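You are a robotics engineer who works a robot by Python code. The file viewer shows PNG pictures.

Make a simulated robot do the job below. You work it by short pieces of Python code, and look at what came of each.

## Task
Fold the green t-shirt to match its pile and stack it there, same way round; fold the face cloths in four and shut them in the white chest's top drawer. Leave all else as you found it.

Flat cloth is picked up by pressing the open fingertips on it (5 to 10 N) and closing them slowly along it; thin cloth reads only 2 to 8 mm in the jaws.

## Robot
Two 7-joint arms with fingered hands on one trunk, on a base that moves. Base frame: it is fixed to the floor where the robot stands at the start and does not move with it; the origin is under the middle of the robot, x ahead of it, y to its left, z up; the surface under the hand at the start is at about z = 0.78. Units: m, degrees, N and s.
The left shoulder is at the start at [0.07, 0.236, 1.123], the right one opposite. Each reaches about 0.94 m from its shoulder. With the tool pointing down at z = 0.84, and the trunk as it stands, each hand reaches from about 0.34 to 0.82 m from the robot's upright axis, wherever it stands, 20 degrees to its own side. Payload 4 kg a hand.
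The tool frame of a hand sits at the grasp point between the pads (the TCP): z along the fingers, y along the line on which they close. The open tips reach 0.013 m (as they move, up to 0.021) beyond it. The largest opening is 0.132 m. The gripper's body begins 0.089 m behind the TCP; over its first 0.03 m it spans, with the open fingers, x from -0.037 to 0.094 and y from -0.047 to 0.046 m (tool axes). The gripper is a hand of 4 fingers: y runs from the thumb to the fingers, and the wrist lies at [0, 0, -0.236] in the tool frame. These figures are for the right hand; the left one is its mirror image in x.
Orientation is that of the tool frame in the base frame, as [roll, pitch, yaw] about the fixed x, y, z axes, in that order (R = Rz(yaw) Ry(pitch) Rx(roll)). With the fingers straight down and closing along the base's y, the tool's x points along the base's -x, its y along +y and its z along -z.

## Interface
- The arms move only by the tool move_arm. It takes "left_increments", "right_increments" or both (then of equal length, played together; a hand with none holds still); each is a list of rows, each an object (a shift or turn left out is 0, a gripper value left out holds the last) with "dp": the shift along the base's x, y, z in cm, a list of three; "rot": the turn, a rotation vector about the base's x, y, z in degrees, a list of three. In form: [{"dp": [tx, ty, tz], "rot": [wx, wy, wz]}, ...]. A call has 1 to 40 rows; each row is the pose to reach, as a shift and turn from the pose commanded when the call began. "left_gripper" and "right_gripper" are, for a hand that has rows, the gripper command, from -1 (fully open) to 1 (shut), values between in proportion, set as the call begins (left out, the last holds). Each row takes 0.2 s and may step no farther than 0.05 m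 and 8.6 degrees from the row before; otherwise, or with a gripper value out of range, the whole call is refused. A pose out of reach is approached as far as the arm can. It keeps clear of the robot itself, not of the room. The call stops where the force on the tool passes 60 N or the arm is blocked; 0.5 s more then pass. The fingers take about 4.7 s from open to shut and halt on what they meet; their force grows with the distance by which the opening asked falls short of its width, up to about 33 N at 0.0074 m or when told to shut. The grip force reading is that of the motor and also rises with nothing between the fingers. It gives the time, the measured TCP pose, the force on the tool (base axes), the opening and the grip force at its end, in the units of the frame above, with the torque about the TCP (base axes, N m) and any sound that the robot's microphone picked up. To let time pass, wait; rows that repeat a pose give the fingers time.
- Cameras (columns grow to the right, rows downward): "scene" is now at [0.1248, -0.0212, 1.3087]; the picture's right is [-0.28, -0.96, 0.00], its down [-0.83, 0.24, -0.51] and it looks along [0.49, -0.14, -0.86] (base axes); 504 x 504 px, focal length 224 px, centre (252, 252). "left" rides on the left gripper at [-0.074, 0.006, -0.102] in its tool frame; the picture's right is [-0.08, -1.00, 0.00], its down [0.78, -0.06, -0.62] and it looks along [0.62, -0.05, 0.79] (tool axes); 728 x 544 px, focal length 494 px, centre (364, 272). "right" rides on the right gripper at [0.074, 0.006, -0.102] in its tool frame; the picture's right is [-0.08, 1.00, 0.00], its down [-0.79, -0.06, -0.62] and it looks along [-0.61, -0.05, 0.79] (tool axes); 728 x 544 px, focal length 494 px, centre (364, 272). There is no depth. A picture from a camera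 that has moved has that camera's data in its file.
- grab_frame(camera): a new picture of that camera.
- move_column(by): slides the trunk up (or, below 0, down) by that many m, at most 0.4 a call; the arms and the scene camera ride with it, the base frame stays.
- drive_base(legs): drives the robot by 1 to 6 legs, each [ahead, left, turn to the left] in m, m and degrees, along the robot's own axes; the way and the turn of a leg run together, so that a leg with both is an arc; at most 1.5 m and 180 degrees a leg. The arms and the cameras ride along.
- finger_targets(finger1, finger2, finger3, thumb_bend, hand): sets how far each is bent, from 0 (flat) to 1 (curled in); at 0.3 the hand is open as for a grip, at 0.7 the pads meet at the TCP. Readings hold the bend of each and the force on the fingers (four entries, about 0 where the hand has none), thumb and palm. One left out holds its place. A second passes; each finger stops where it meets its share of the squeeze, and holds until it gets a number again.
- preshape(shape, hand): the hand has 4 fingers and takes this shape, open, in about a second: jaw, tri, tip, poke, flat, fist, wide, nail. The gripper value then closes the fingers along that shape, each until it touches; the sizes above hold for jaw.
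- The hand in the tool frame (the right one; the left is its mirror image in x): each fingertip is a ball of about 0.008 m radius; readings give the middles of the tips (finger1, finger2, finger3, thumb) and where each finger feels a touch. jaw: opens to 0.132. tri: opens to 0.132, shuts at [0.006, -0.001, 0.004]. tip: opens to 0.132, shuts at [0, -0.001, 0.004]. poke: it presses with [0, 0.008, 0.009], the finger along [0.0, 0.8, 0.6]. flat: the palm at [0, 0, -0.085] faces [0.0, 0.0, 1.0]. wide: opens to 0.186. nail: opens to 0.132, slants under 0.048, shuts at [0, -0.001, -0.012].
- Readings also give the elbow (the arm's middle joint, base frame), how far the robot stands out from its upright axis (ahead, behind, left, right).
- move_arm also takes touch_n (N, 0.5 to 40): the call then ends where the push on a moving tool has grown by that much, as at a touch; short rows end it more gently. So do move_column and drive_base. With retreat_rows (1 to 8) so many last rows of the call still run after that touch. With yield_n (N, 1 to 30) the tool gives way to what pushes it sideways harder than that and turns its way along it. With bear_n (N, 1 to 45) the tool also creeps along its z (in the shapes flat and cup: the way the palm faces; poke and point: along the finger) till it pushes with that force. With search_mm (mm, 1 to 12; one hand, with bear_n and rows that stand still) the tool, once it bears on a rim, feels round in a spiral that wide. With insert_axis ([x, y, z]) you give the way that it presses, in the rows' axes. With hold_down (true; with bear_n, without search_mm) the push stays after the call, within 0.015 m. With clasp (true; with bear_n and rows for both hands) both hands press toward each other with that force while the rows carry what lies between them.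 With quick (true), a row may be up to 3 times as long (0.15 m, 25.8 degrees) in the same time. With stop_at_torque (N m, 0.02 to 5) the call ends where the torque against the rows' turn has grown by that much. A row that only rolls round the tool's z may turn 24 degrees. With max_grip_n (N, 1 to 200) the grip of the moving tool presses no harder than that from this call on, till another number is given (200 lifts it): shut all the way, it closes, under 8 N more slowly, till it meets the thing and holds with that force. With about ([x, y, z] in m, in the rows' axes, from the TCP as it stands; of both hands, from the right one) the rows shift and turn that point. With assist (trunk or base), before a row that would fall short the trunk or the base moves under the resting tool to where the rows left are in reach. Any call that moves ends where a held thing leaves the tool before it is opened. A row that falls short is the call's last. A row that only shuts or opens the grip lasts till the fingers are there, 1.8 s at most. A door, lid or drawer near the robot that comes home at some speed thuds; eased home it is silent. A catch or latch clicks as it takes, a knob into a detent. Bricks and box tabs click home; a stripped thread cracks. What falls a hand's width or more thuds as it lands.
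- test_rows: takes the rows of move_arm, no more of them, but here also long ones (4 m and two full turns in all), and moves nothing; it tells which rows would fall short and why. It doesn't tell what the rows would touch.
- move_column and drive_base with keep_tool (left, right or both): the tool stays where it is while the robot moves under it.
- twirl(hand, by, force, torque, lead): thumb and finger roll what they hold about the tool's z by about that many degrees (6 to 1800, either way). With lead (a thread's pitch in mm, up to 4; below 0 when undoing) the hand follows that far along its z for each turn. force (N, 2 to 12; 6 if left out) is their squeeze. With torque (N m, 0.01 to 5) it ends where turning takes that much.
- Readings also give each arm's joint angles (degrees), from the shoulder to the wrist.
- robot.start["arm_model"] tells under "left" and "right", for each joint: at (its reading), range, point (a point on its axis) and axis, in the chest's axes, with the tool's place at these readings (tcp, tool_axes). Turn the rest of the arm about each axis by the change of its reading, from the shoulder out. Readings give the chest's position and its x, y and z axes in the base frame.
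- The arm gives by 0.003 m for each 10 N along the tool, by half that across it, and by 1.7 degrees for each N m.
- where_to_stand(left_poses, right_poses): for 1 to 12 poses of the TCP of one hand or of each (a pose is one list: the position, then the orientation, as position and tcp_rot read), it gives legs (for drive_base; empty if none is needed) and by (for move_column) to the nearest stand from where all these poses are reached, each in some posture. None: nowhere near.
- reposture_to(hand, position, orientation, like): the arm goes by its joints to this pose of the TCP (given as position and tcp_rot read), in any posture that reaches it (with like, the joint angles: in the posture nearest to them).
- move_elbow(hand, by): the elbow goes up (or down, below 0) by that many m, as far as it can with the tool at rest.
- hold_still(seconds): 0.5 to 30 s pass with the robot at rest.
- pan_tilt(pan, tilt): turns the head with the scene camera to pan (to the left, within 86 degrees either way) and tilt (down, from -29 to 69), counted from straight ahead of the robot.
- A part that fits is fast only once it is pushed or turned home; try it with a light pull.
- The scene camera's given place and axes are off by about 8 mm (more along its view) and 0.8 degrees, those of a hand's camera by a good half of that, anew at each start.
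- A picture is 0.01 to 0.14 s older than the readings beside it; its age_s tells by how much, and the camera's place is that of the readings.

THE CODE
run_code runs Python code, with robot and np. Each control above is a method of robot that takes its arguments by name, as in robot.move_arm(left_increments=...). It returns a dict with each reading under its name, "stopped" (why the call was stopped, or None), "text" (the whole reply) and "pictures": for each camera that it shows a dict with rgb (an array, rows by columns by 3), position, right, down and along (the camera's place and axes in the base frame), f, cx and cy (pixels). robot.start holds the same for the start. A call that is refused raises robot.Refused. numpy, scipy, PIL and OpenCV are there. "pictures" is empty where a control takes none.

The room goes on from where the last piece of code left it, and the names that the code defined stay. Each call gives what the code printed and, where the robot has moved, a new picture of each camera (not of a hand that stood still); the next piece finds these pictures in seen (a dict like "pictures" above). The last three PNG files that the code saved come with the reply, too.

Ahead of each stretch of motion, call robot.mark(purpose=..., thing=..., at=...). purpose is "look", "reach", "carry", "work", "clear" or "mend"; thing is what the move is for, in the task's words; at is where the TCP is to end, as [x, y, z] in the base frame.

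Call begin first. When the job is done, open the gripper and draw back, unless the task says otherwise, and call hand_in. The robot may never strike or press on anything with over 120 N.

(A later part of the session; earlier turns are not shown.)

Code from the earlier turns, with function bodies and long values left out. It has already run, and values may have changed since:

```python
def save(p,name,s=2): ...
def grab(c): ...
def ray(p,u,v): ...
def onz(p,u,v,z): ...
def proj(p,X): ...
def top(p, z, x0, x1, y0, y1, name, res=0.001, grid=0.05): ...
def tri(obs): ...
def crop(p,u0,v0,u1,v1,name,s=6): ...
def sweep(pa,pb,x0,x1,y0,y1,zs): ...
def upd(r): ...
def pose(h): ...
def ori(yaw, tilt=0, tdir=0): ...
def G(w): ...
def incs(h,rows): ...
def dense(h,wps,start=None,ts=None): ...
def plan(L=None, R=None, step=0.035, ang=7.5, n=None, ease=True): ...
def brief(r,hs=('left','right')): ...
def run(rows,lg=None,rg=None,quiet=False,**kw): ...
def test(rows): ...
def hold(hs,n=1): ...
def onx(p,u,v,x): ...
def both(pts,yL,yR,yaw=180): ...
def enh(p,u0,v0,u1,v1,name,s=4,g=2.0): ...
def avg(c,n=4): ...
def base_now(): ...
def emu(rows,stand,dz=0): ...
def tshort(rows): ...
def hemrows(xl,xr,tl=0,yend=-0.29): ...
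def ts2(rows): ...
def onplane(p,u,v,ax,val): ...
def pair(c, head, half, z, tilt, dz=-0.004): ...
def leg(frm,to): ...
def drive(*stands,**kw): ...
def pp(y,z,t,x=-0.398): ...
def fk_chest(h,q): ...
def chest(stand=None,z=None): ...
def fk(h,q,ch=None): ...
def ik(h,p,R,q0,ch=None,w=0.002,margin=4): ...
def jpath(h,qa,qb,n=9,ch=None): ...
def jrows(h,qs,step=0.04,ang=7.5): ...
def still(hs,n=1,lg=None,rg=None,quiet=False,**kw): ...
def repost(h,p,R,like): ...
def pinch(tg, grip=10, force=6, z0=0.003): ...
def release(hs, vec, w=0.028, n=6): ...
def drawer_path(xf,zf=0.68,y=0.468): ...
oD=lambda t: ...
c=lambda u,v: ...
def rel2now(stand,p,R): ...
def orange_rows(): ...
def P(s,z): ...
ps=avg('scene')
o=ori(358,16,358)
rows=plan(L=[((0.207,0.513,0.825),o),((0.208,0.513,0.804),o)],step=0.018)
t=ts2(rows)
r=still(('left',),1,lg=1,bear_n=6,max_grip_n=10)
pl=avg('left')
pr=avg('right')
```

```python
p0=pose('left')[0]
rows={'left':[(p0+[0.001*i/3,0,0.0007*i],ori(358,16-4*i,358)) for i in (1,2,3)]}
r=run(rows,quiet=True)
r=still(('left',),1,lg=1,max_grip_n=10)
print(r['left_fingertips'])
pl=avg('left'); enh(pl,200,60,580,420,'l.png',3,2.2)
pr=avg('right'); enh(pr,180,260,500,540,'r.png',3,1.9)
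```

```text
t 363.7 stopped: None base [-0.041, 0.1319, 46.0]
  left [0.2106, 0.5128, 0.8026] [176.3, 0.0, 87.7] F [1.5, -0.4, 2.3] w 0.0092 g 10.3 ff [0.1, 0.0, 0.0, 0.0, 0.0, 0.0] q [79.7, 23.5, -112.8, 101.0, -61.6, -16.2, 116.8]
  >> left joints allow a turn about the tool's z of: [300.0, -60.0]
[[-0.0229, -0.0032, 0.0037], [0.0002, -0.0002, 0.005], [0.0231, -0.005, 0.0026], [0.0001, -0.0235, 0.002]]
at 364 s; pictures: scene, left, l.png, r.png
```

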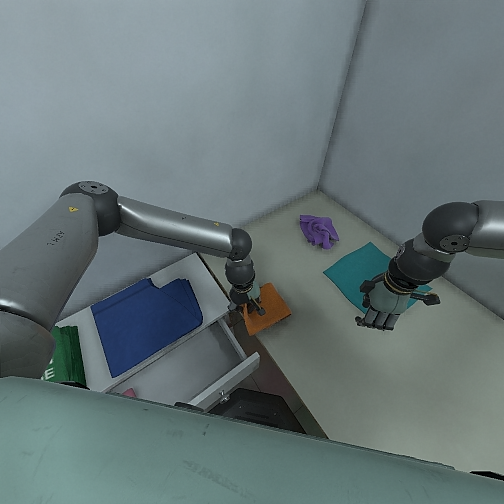

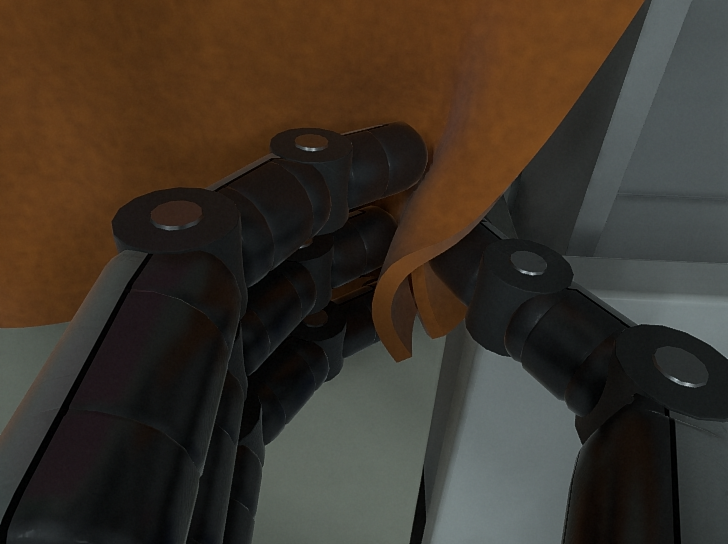

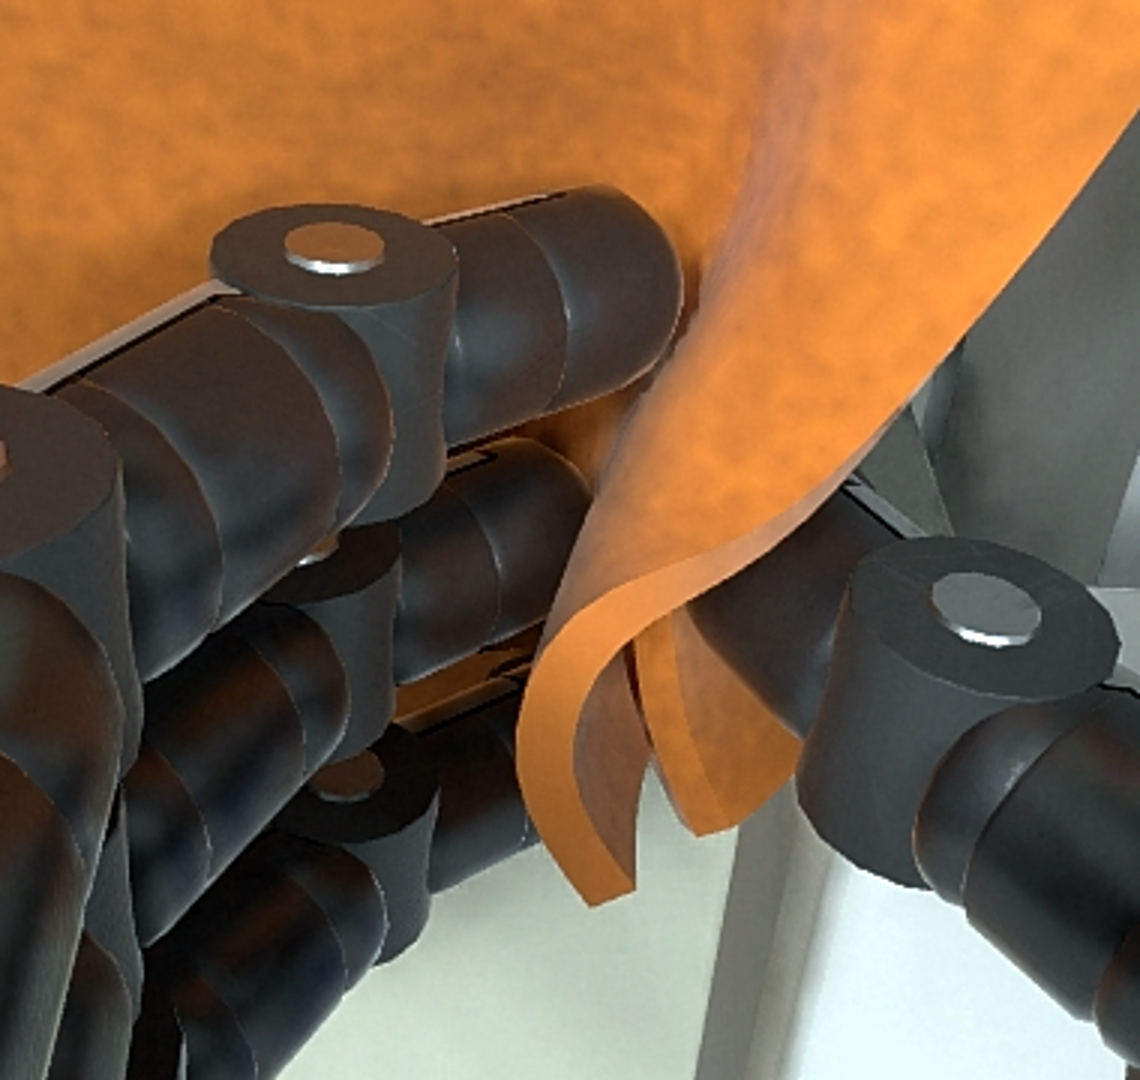

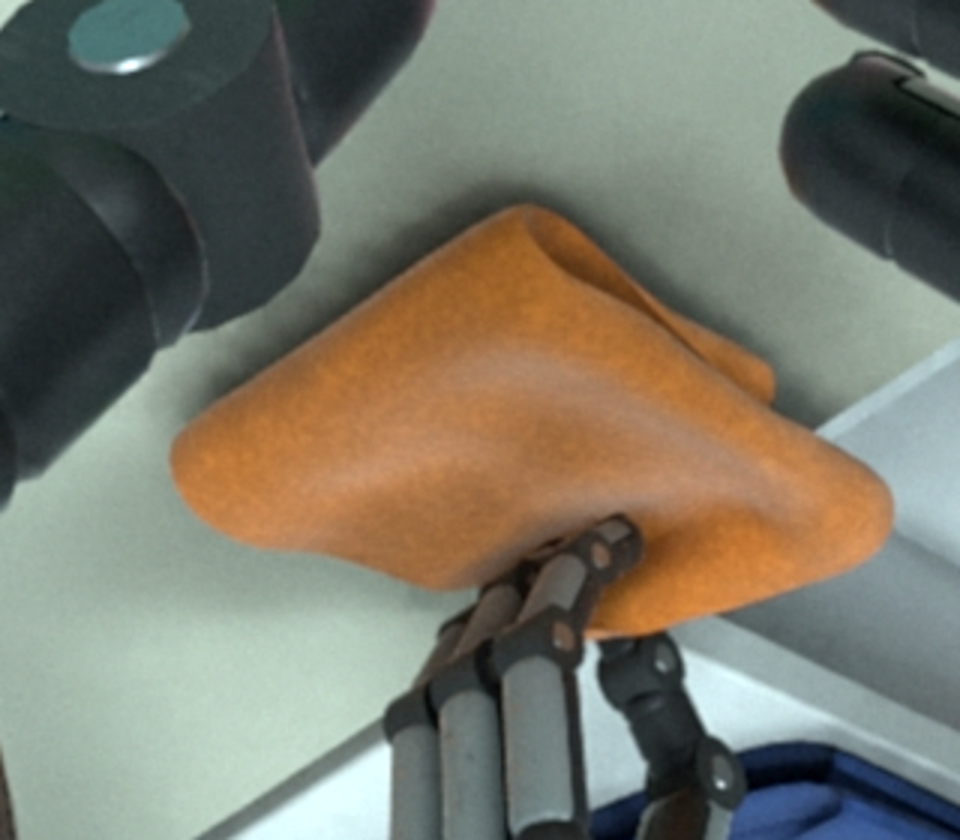

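```python
rows=plan(L=[((0.217,0.5125,0.825),ori(358,4,358)),((0.245,0.511,0.858),ori(357,2,358)),((0.29,0.508,0.878),ori(356))],step=0.016); t=ts2(rows); print(t)
if 'every row' in t:
    r=run(rows); print(r['left_fingertips'])
pl=avg('left'); top(pl,0.792,0.16,0.38,0.40,0.60,'t.png',res=0.0003,grid=0.02)
pr=avg('right'); enh(pr,180,260,500,540,'r.png',3,1.9)
ps=avg('scene'); top(ps,0.79,0.15,0.45,0.35,0.65,'t2.png',res=0.0004)
```

```text
every row is in reach
t 366.0 stopped: None base [-0.041, 0.1319, 46.0]
  left [0.2898, 0.5087, 0.8765] [179.8, -0.4, 86.0] F [0.2, 0.3, -1.1] w 0.0092 g 10.0 ff [0.0, 0.1, 0.1, 0.1, 0.0, 0.0] q [87.1, 11.5, -107.7, 89.1, -71.6, -3.2, 117.4]
  >> left joints allow a turn about the tool's z of: [310.0, -60.0]
[[-0.0231, -0.0039, 0.0033], [0.0002, -0.0002, 0.005], [0.0231, -0.005, 0.0026], [0.0001, -0.0235, 0.002]]
at 366 s; pictures: scene, left, t.png, r.png, t2.png
```

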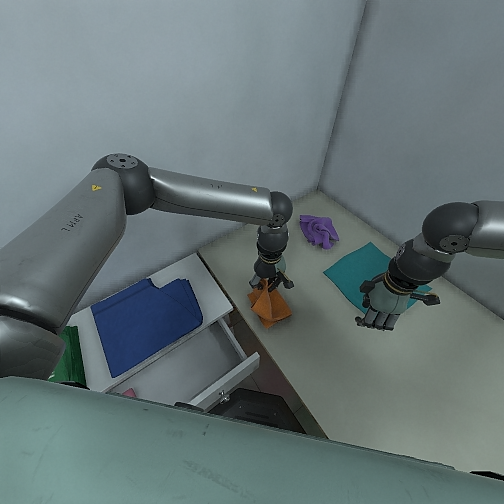

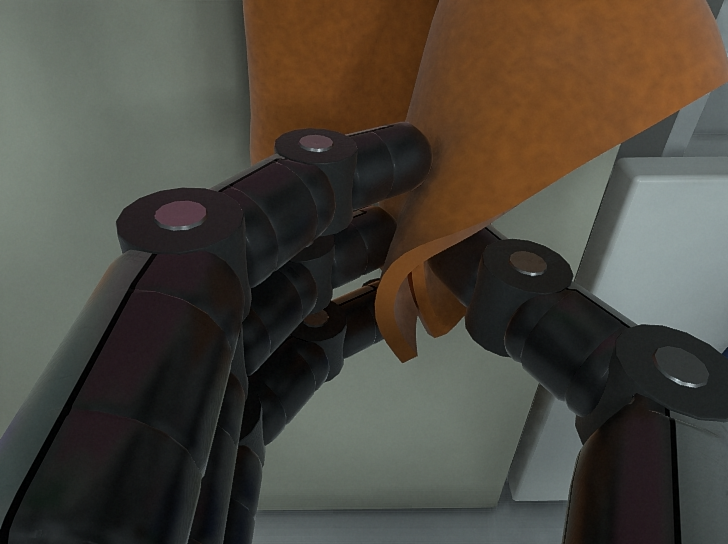

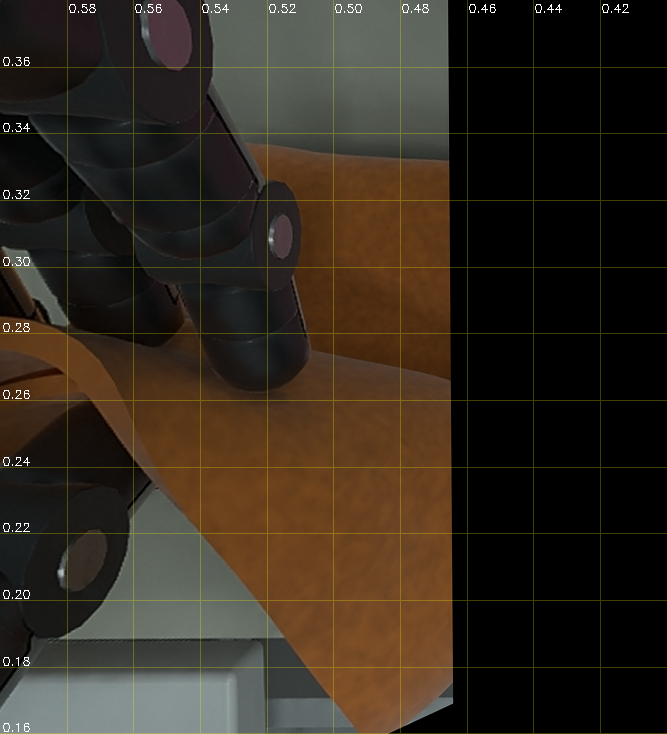

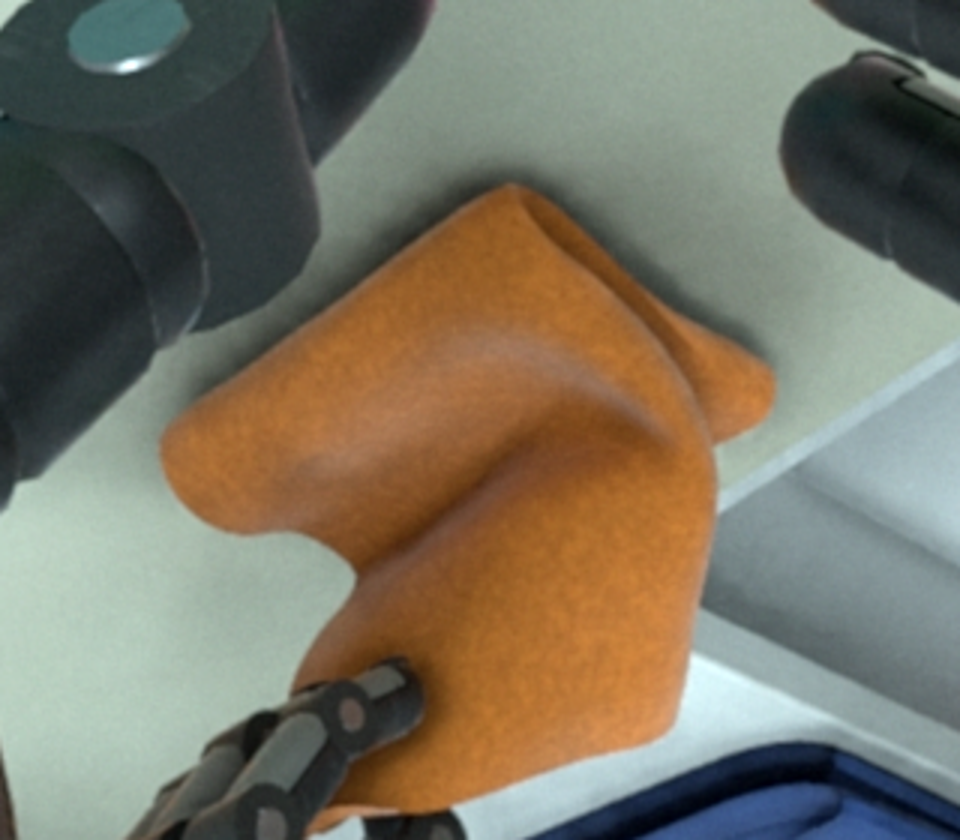

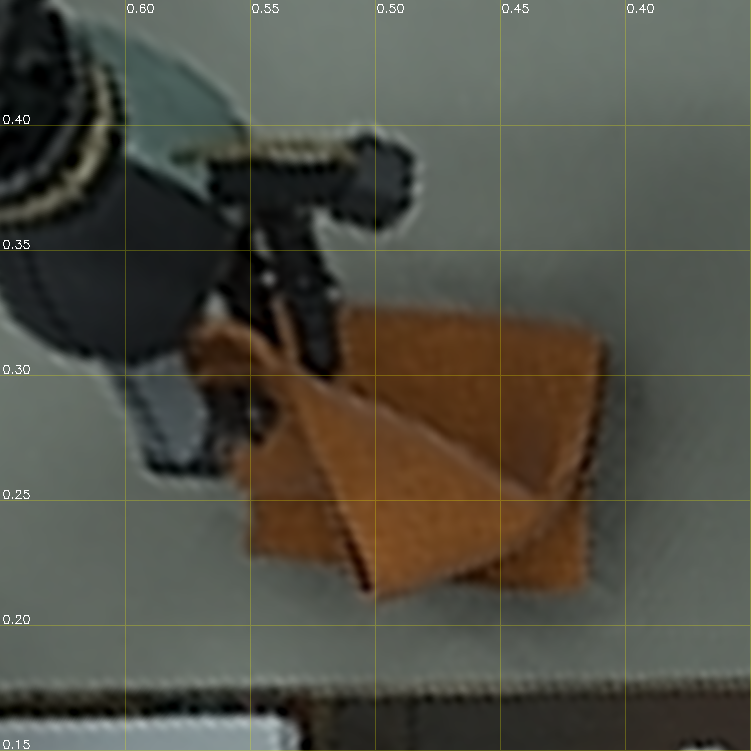

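```python
rows=plan(L=[((0.335,0.503,0.893),ori(355)),((0.385,0.498,0.893),ori(355))],step=0.018); t=ts2(rows); print(t)
if 'every row' in t:
    r=run(rows)
pr=avg('right'); enh(pr,140,260,500,544,'r.png',3,1.9)
ps=avg('scene'); top(ps,0.79,0.15,0.50,0.33,0.65,'t2.png',res=0.0004)
```

```text
every row is in reach
t 368.0 stopped: None base [-0.041, 0.1319, 46.0]
  left [0.3848, 0.4984, 0.8929] [-179.7, 0.0, 85.0] F [-0.1, 0.7, -1.0] w 0.0092 g 10.1 ff [0.1, 0.1, 0.0, 0.0, 0.1, 0.0] q [89.8, -5.5, -111.9, 63.4, -70.3, 9.4, 109.3]
  >> left joints allow a turn about the tool's z of: [310.0, -70.0]
at 368 s; pictures: scene, left, r.png, t2.png
```

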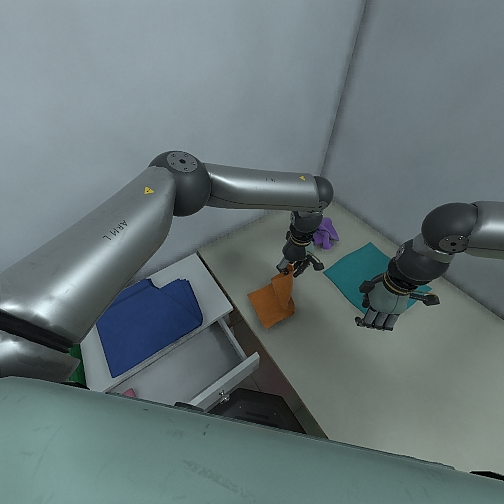

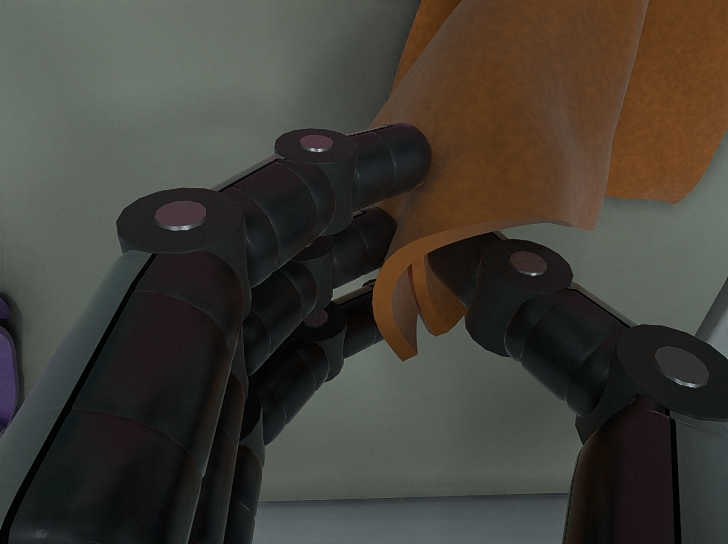

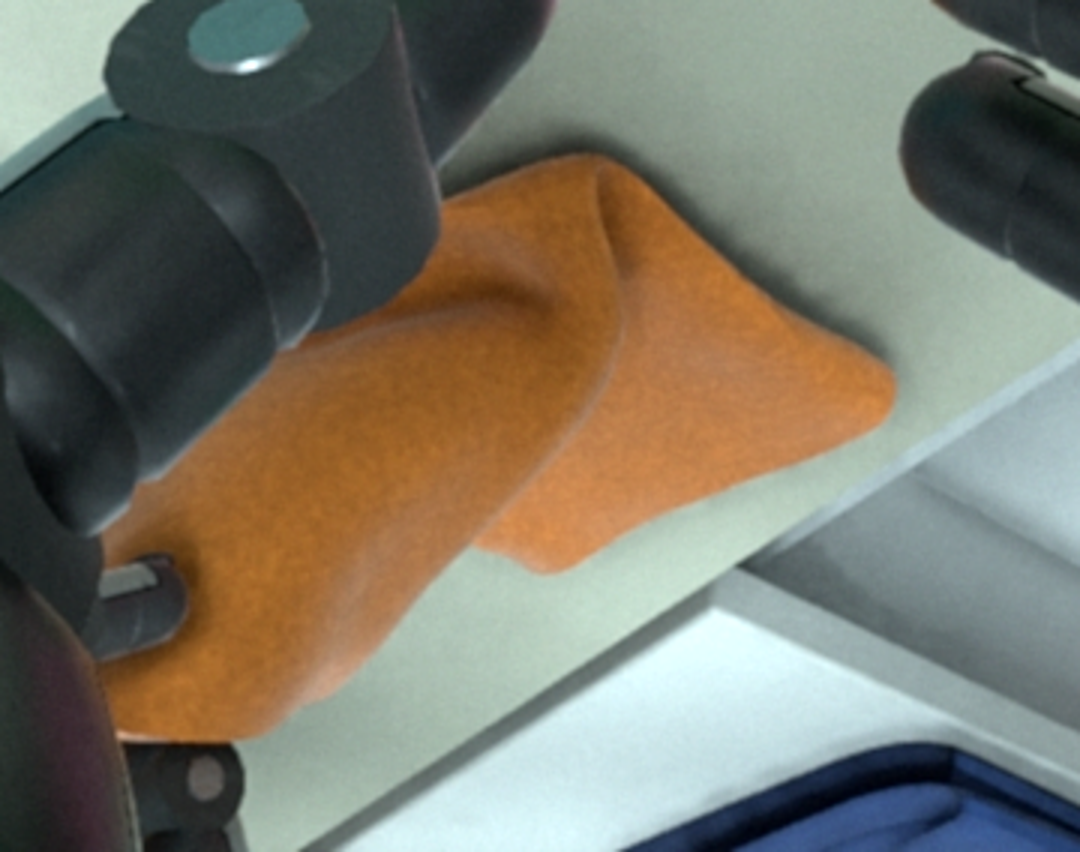

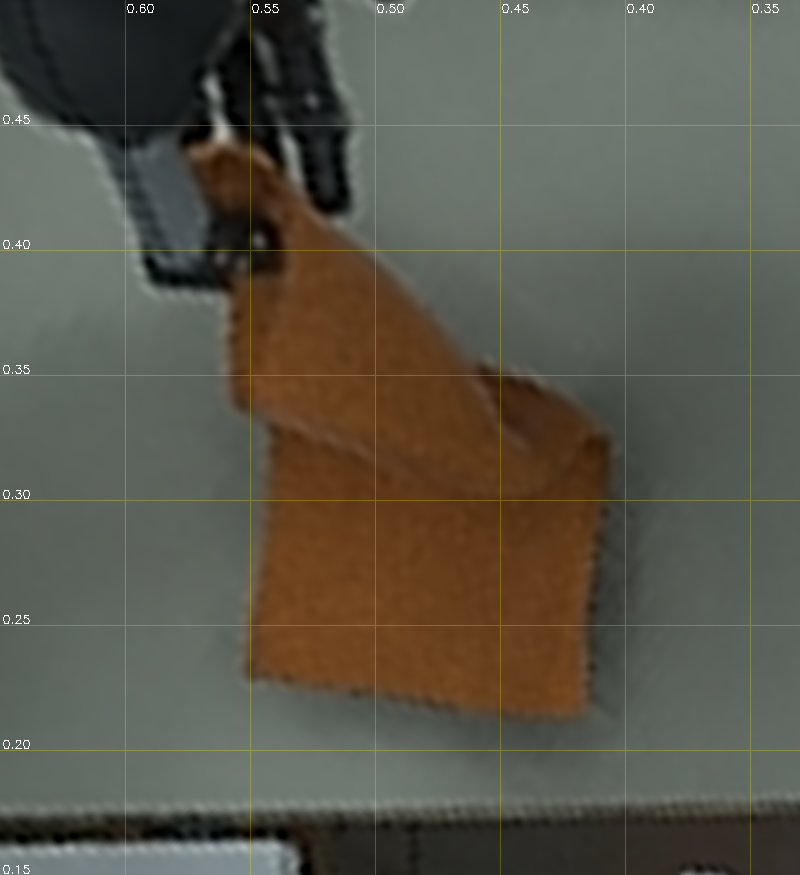

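```python
rows=plan(L=[((0.42,0.496,0.887),ori(2))],step=0.012); t=ts2(rows); print(t)
if 'every row' in t:
    r=run(rows)
pr=avg('right'); enh(pr,140,260,500,544,'r.png',3,1.9)
ps=avg('scene'); top(ps,0.79,0.15,0.50,0.33,0.65,'t2.png',res=0.0004)
```

```text
every row is in reach
t 370.4 stopped: None base [-0.041, 0.1319, 46.0]
  left [0.4195, 0.4957, 0.8868] [179.9, 0.3, 92.0] F [-0.1, 0.3, -0.7] w 0.0092 g 10.5 ff [0.0, 0.0, 0.0, 0.0, 0.0, 0.1] q [87.5, -13.0, -113.1, 48.4, -70.8, 13.0, 109.9]
  >> left joints allow a turn about the tool's z of: [310.0, -70.0]
at 370 s; pictures: scene, left, r.png, t2.png
```

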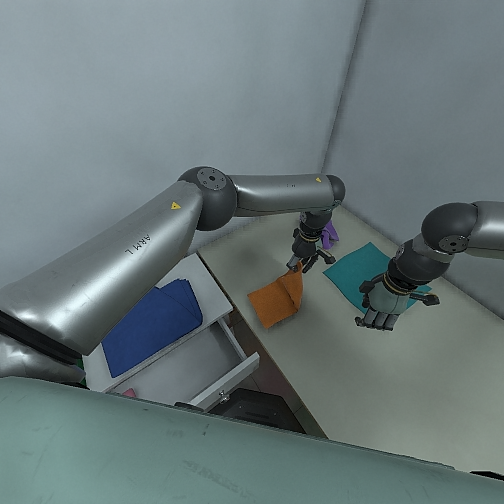

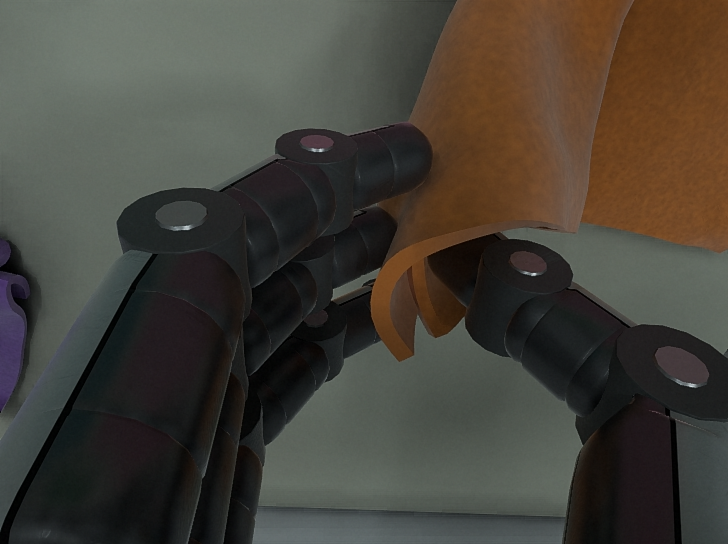

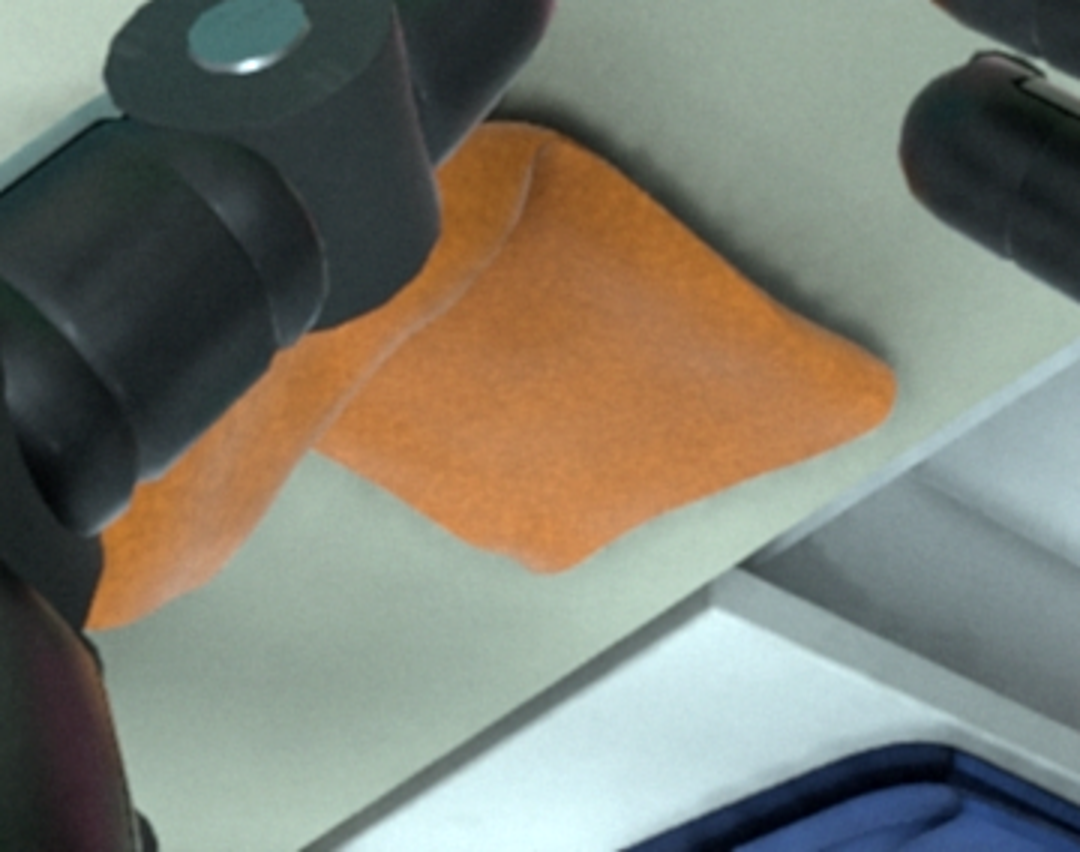

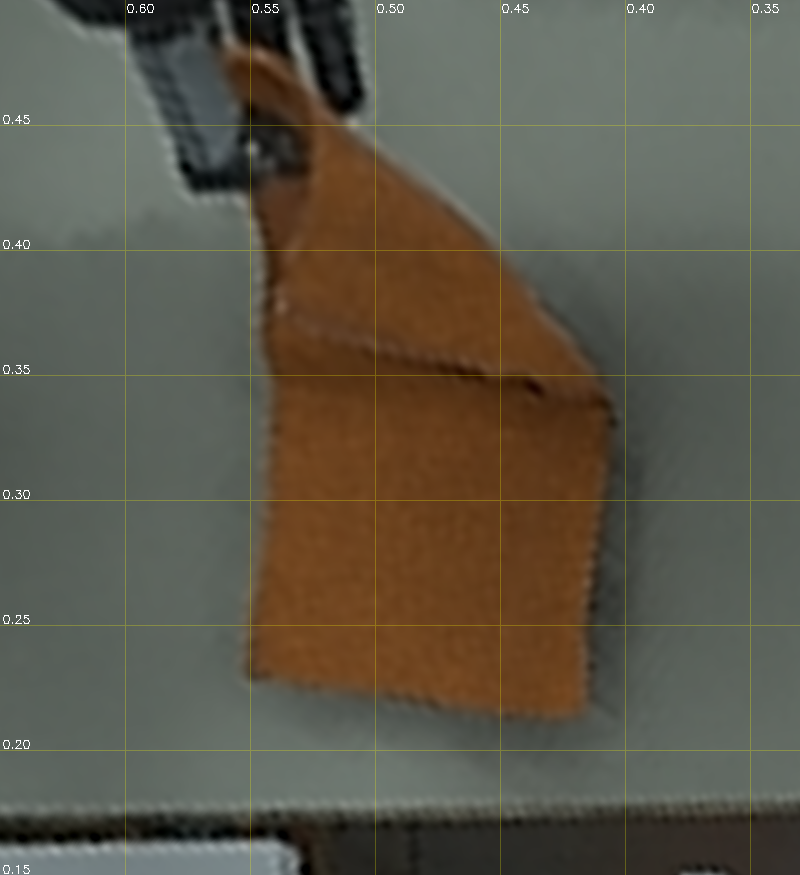

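```python
rows=plan(L=[((0.38,0.499,0.888),ori(6)),((0.335,0.503,0.88),ori(10)),((0.298,0.506,0.855),ori(10))],step=0.016); t=ts2(rows); print(t)
if 'every row' in t:
    r=run(rows)
pr=avg('right'); enh(pr,140,260,500,544,'r.png',3,1.9)
ps=avg('scene'); top(ps,0.79,0.15,0.50,0.33,0.65,'t2.png',res=0.0004)
```

```text
every row is in reach
t 373.5 stopped: None base [-0.041, 0.1319, 46.0]
  left [0.2979, 0.5053, 0.8554] [-179.9, -0.1, 99.9] F [0.3, 0.7, -0.9] w 0.0092 g 9.5 ff [0.0, 0.0, 0.1, 0.1, 0.1, 0.1] q [85.4, 9.3, -109.1, 85.1, -69.8, -3.1, 129.7]
  >> left joints allow a turn about the tool's z of: [320.0, -50.0]
at 374 s; pictures: scene, left, r.png, t2.png
```

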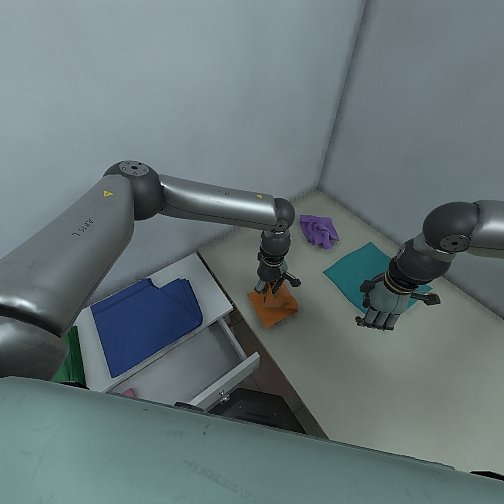

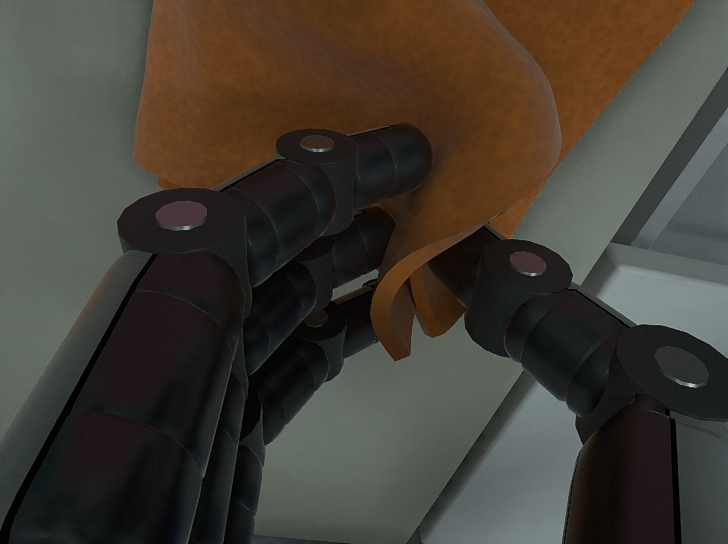

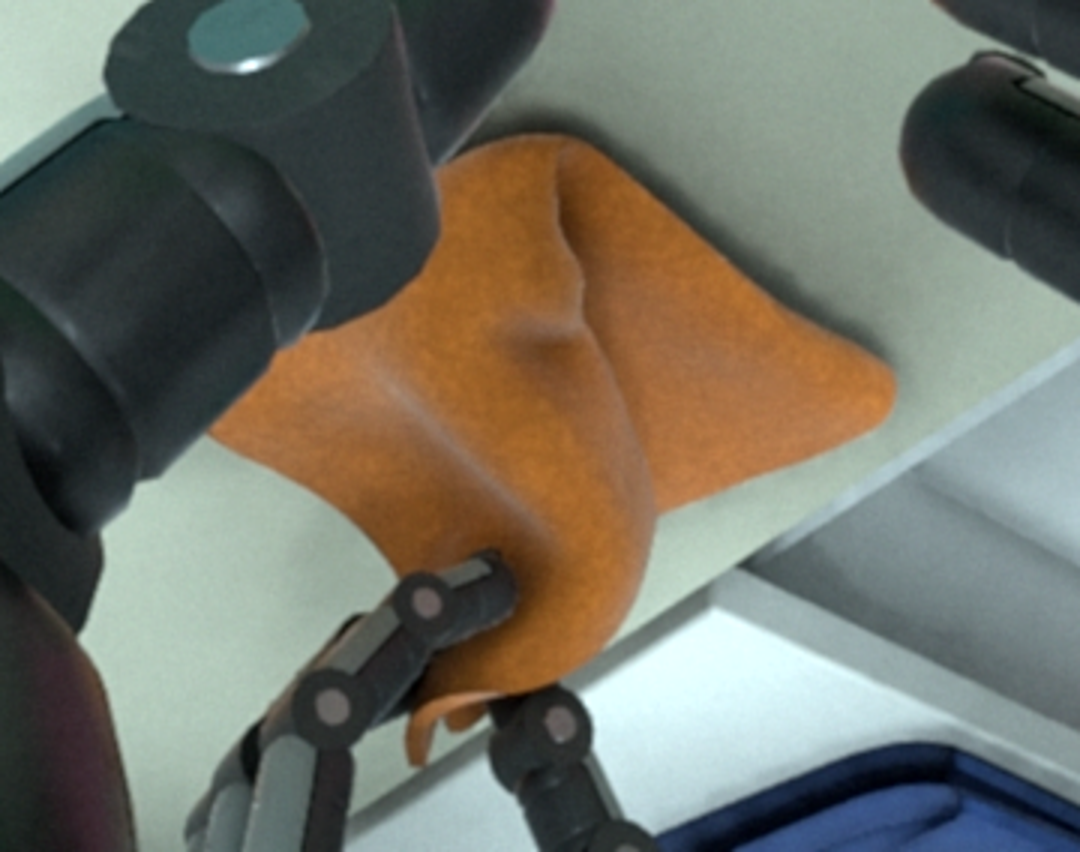

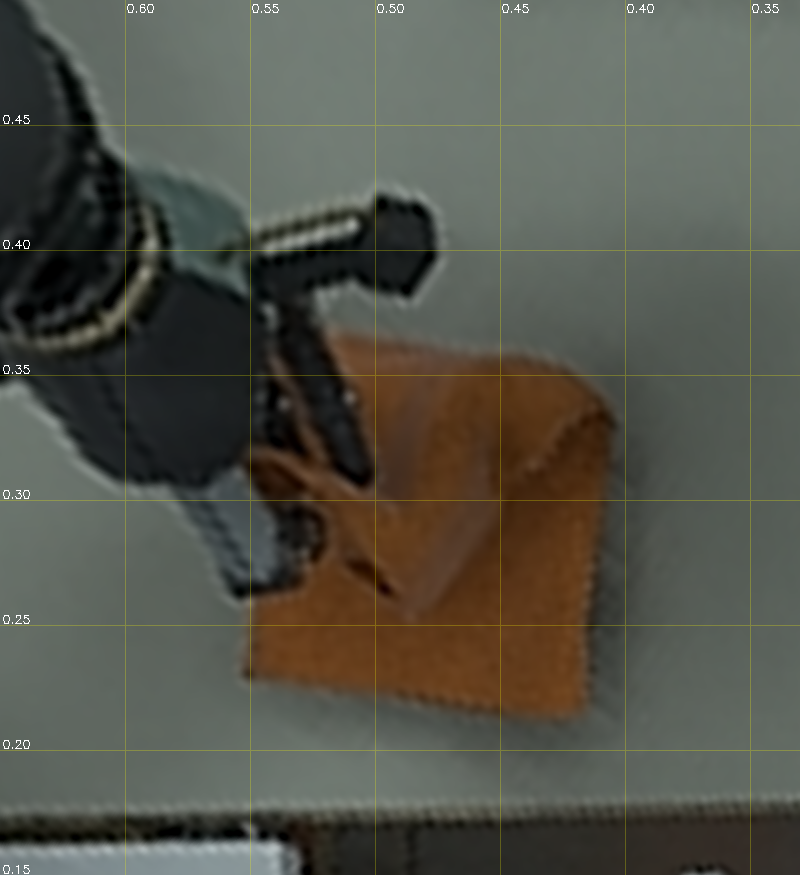

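```python
rows=plan(L=[((0.283,0.503,0.86),ori(36,20,215))],step=0.016,ang=6); t=ts2(rows); print(t)
if 'every row' in t:
    r=run(rows)
pr=avg('right'); enh(pr,140,260,500,544,'r.png',3,1.9)
ps=avg('scene'); top(ps,0.79,0.15,0.50,0.33,0.65,'t2.png',res=0.0004)
```

```text
every row is in reach
t 375.4 stopped: None base [-0.041, 0.1319, 46.0]
  left [0.2836, 0.503, 0.8605] [-160.2, -0.5, 126.3] F [0.0, 0.9, -1.0] w 0.0092 g 10.2 ff [0.1, 0.1, 0.0, 0.0, 0.0, 0.0] q [87.0, -1.9, -117.9, 61.8, -75.9, 25.9, 143.2]
  >> left joints allow a turn about the tool's z of: [330.0, -30.0]
at 376 s; pictures: scene, left, r.png, t2.png
```

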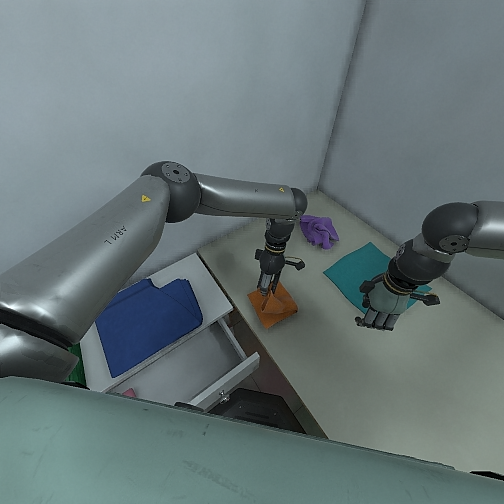

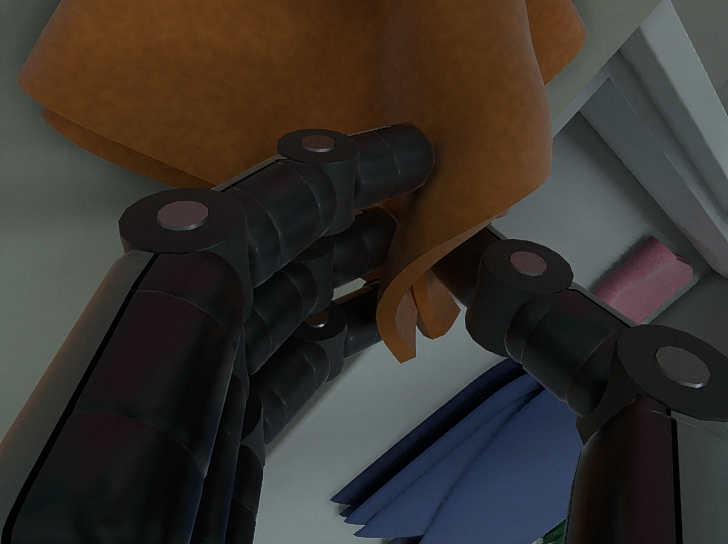

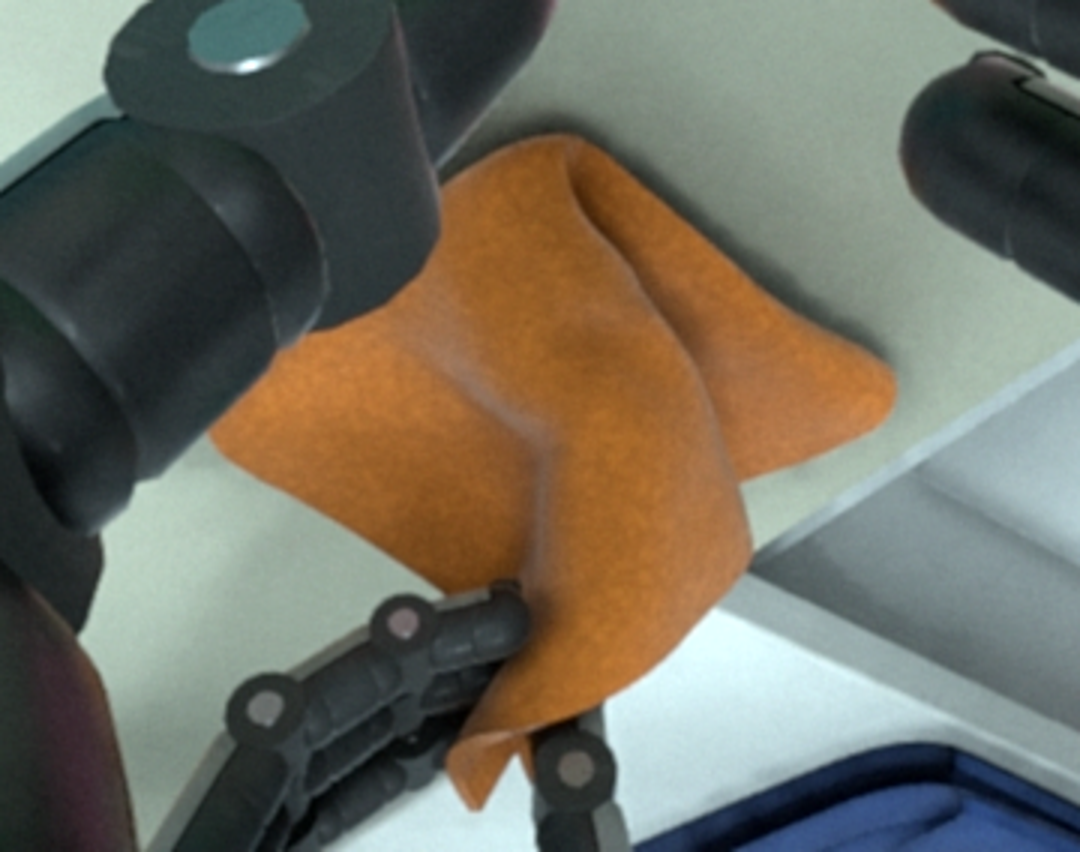

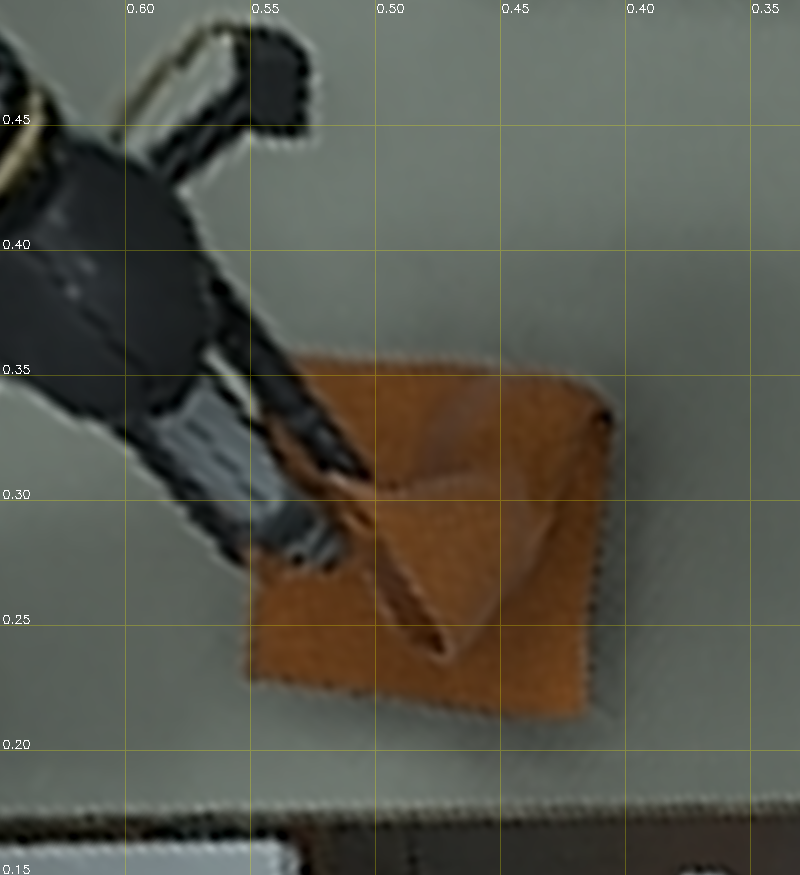

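```python
rows=plan(L=[((0.278,0.505,0.835),ori(30,17,212)),((0.277,0.508,0.8125),ori(18,10,200))],step=0.012,ang=6); t=ts2(rows); print(t)
if 'every row' in t:
    r=run(rows)
pr=avg('right'); enh(pr,140,260,500,544,'r.png',3,1.9)
ps=avg('scene'); top(ps,0.79,0.15,0.50,0.33,0.65,'t2.png',res=0.0004)
```

```text
every row is in reach
t 377.2 stopped: None base [-0.041, 0.1319, 46.0]
  left [0.2772, 0.5076, 0.8121] [-169.6, 0.3, 108.0] F [-0.3, 0.6, 0.9] w 0.0083 g 9.9 ff [0.0, 0.0, 0.0, 0.1, 0.0, 0.0] q [86.2, 1.2, -122.2, 73.1, -64.9, 12.7, 135.2]
  >> left joints allow a turn about the tool's z of: [320.0, -50.0]
at 377 s; pictures: scene, left, r.png, t2.png
```

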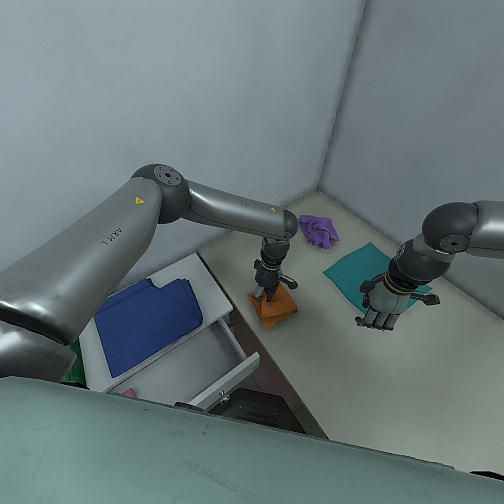

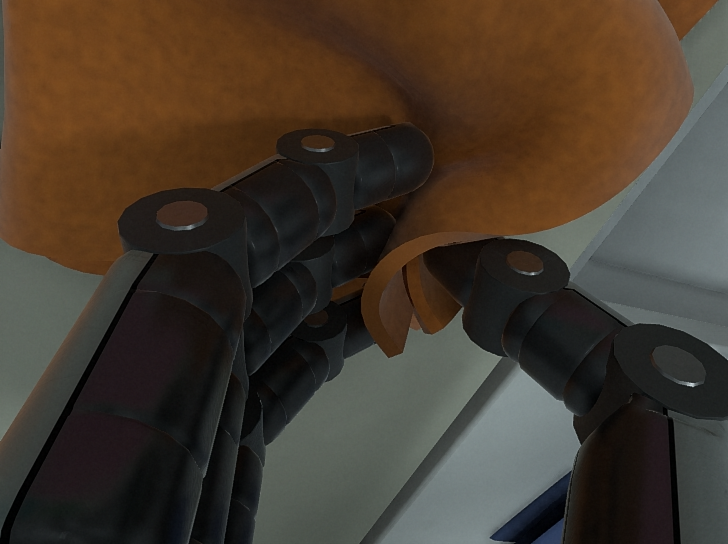

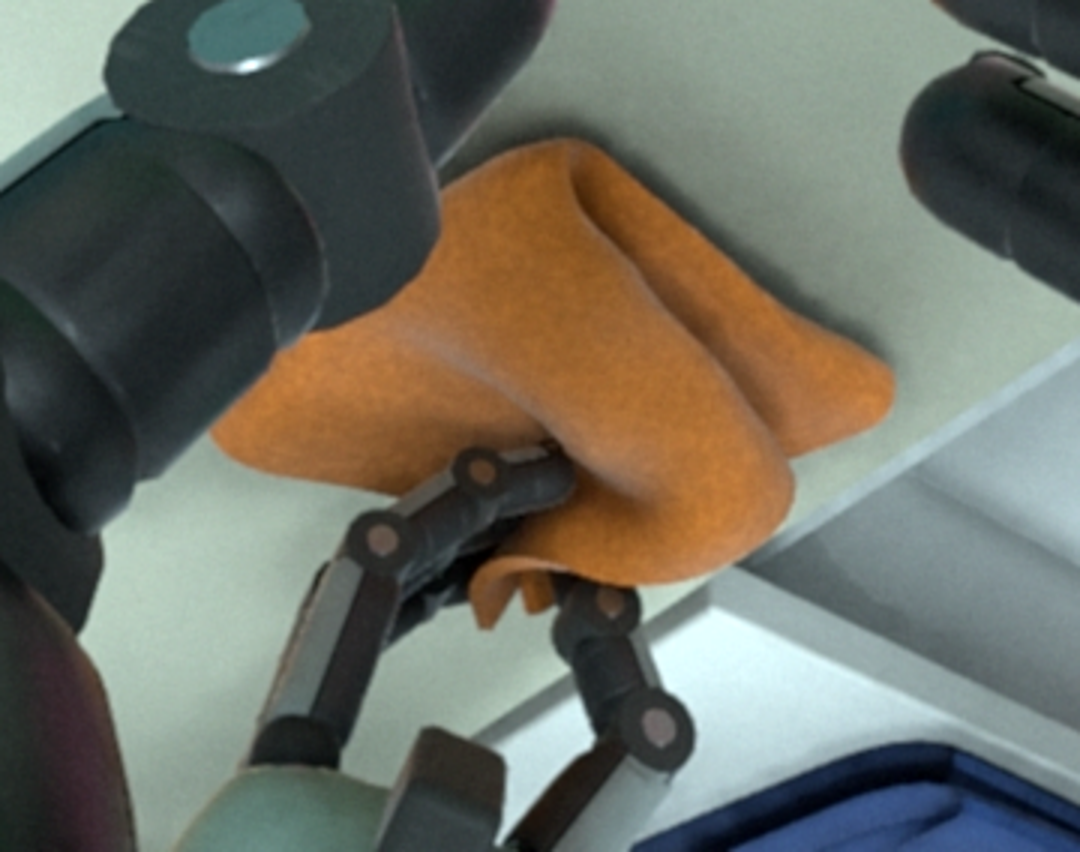

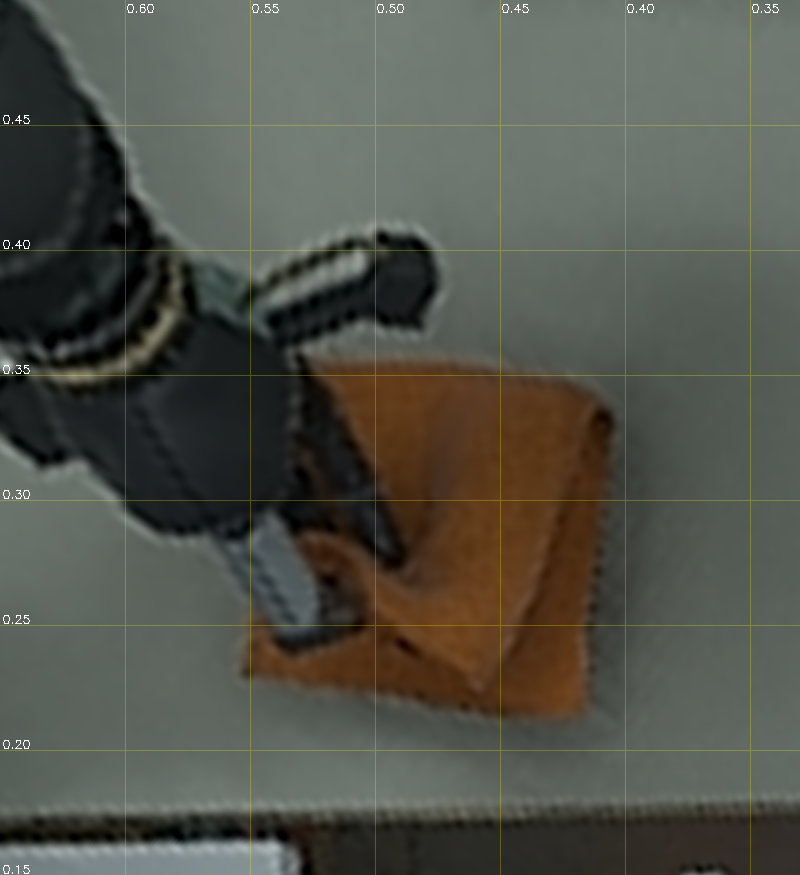

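```python
robot.mark(purpose='clear',thing='face cloths (orange)',at=[0.24,0.50,0.85])
F=pose('left')[0].copy(); n=9; rows=[]
for i in range(1,n+1):
    s=i/n; o=ori(18-16*s,10-2*s,200-18*s)
    rows.append((F-o.apply([0,0.03*s,0])+[-0.003*s,-0.002*s,0.001*s],o))
rows={'left':rows}; t=ts2(rows); print(t)
if 'every row' in t:
    r=run(rows,lg=G(0.044)); print(r['left_fingertips'])
pr=avg('right'); enh(pr,140,260,500,544,'r.png',3,1.9)
ps=avg('scene'); top(ps,0.79,0.15,0.50,0.33,0.65,'t2.png',res=0.0004)
```

```text
every row is in reach
t 380.2 stopped: None base [-0.041, 0.1319, 46.0]
  left [0.2439, 0.5053, 0.8166] [-172.2, 0.3, 91.8] F [0.4, 0.0, 0.3] w 0.0432 g 0.1 ff [0.1, 0.1, 0.0, 0.0, 0.1, 0.0] q [89.1, 6.1, -123.9, 86.6, -62.1, 5.7, 126.3]
  >> left joints allow a turn about the tool's z of: [310.0, -50.0]
[[-0.0227, 0.0282, 0.0049], [0.0008, 0.0294, 0.0044], [0.0235, 0.03, 0.0051], [0.0003, -0.032, 0.0035]]
at 380 s; pictures: scene, left, r.png, t2.png
```

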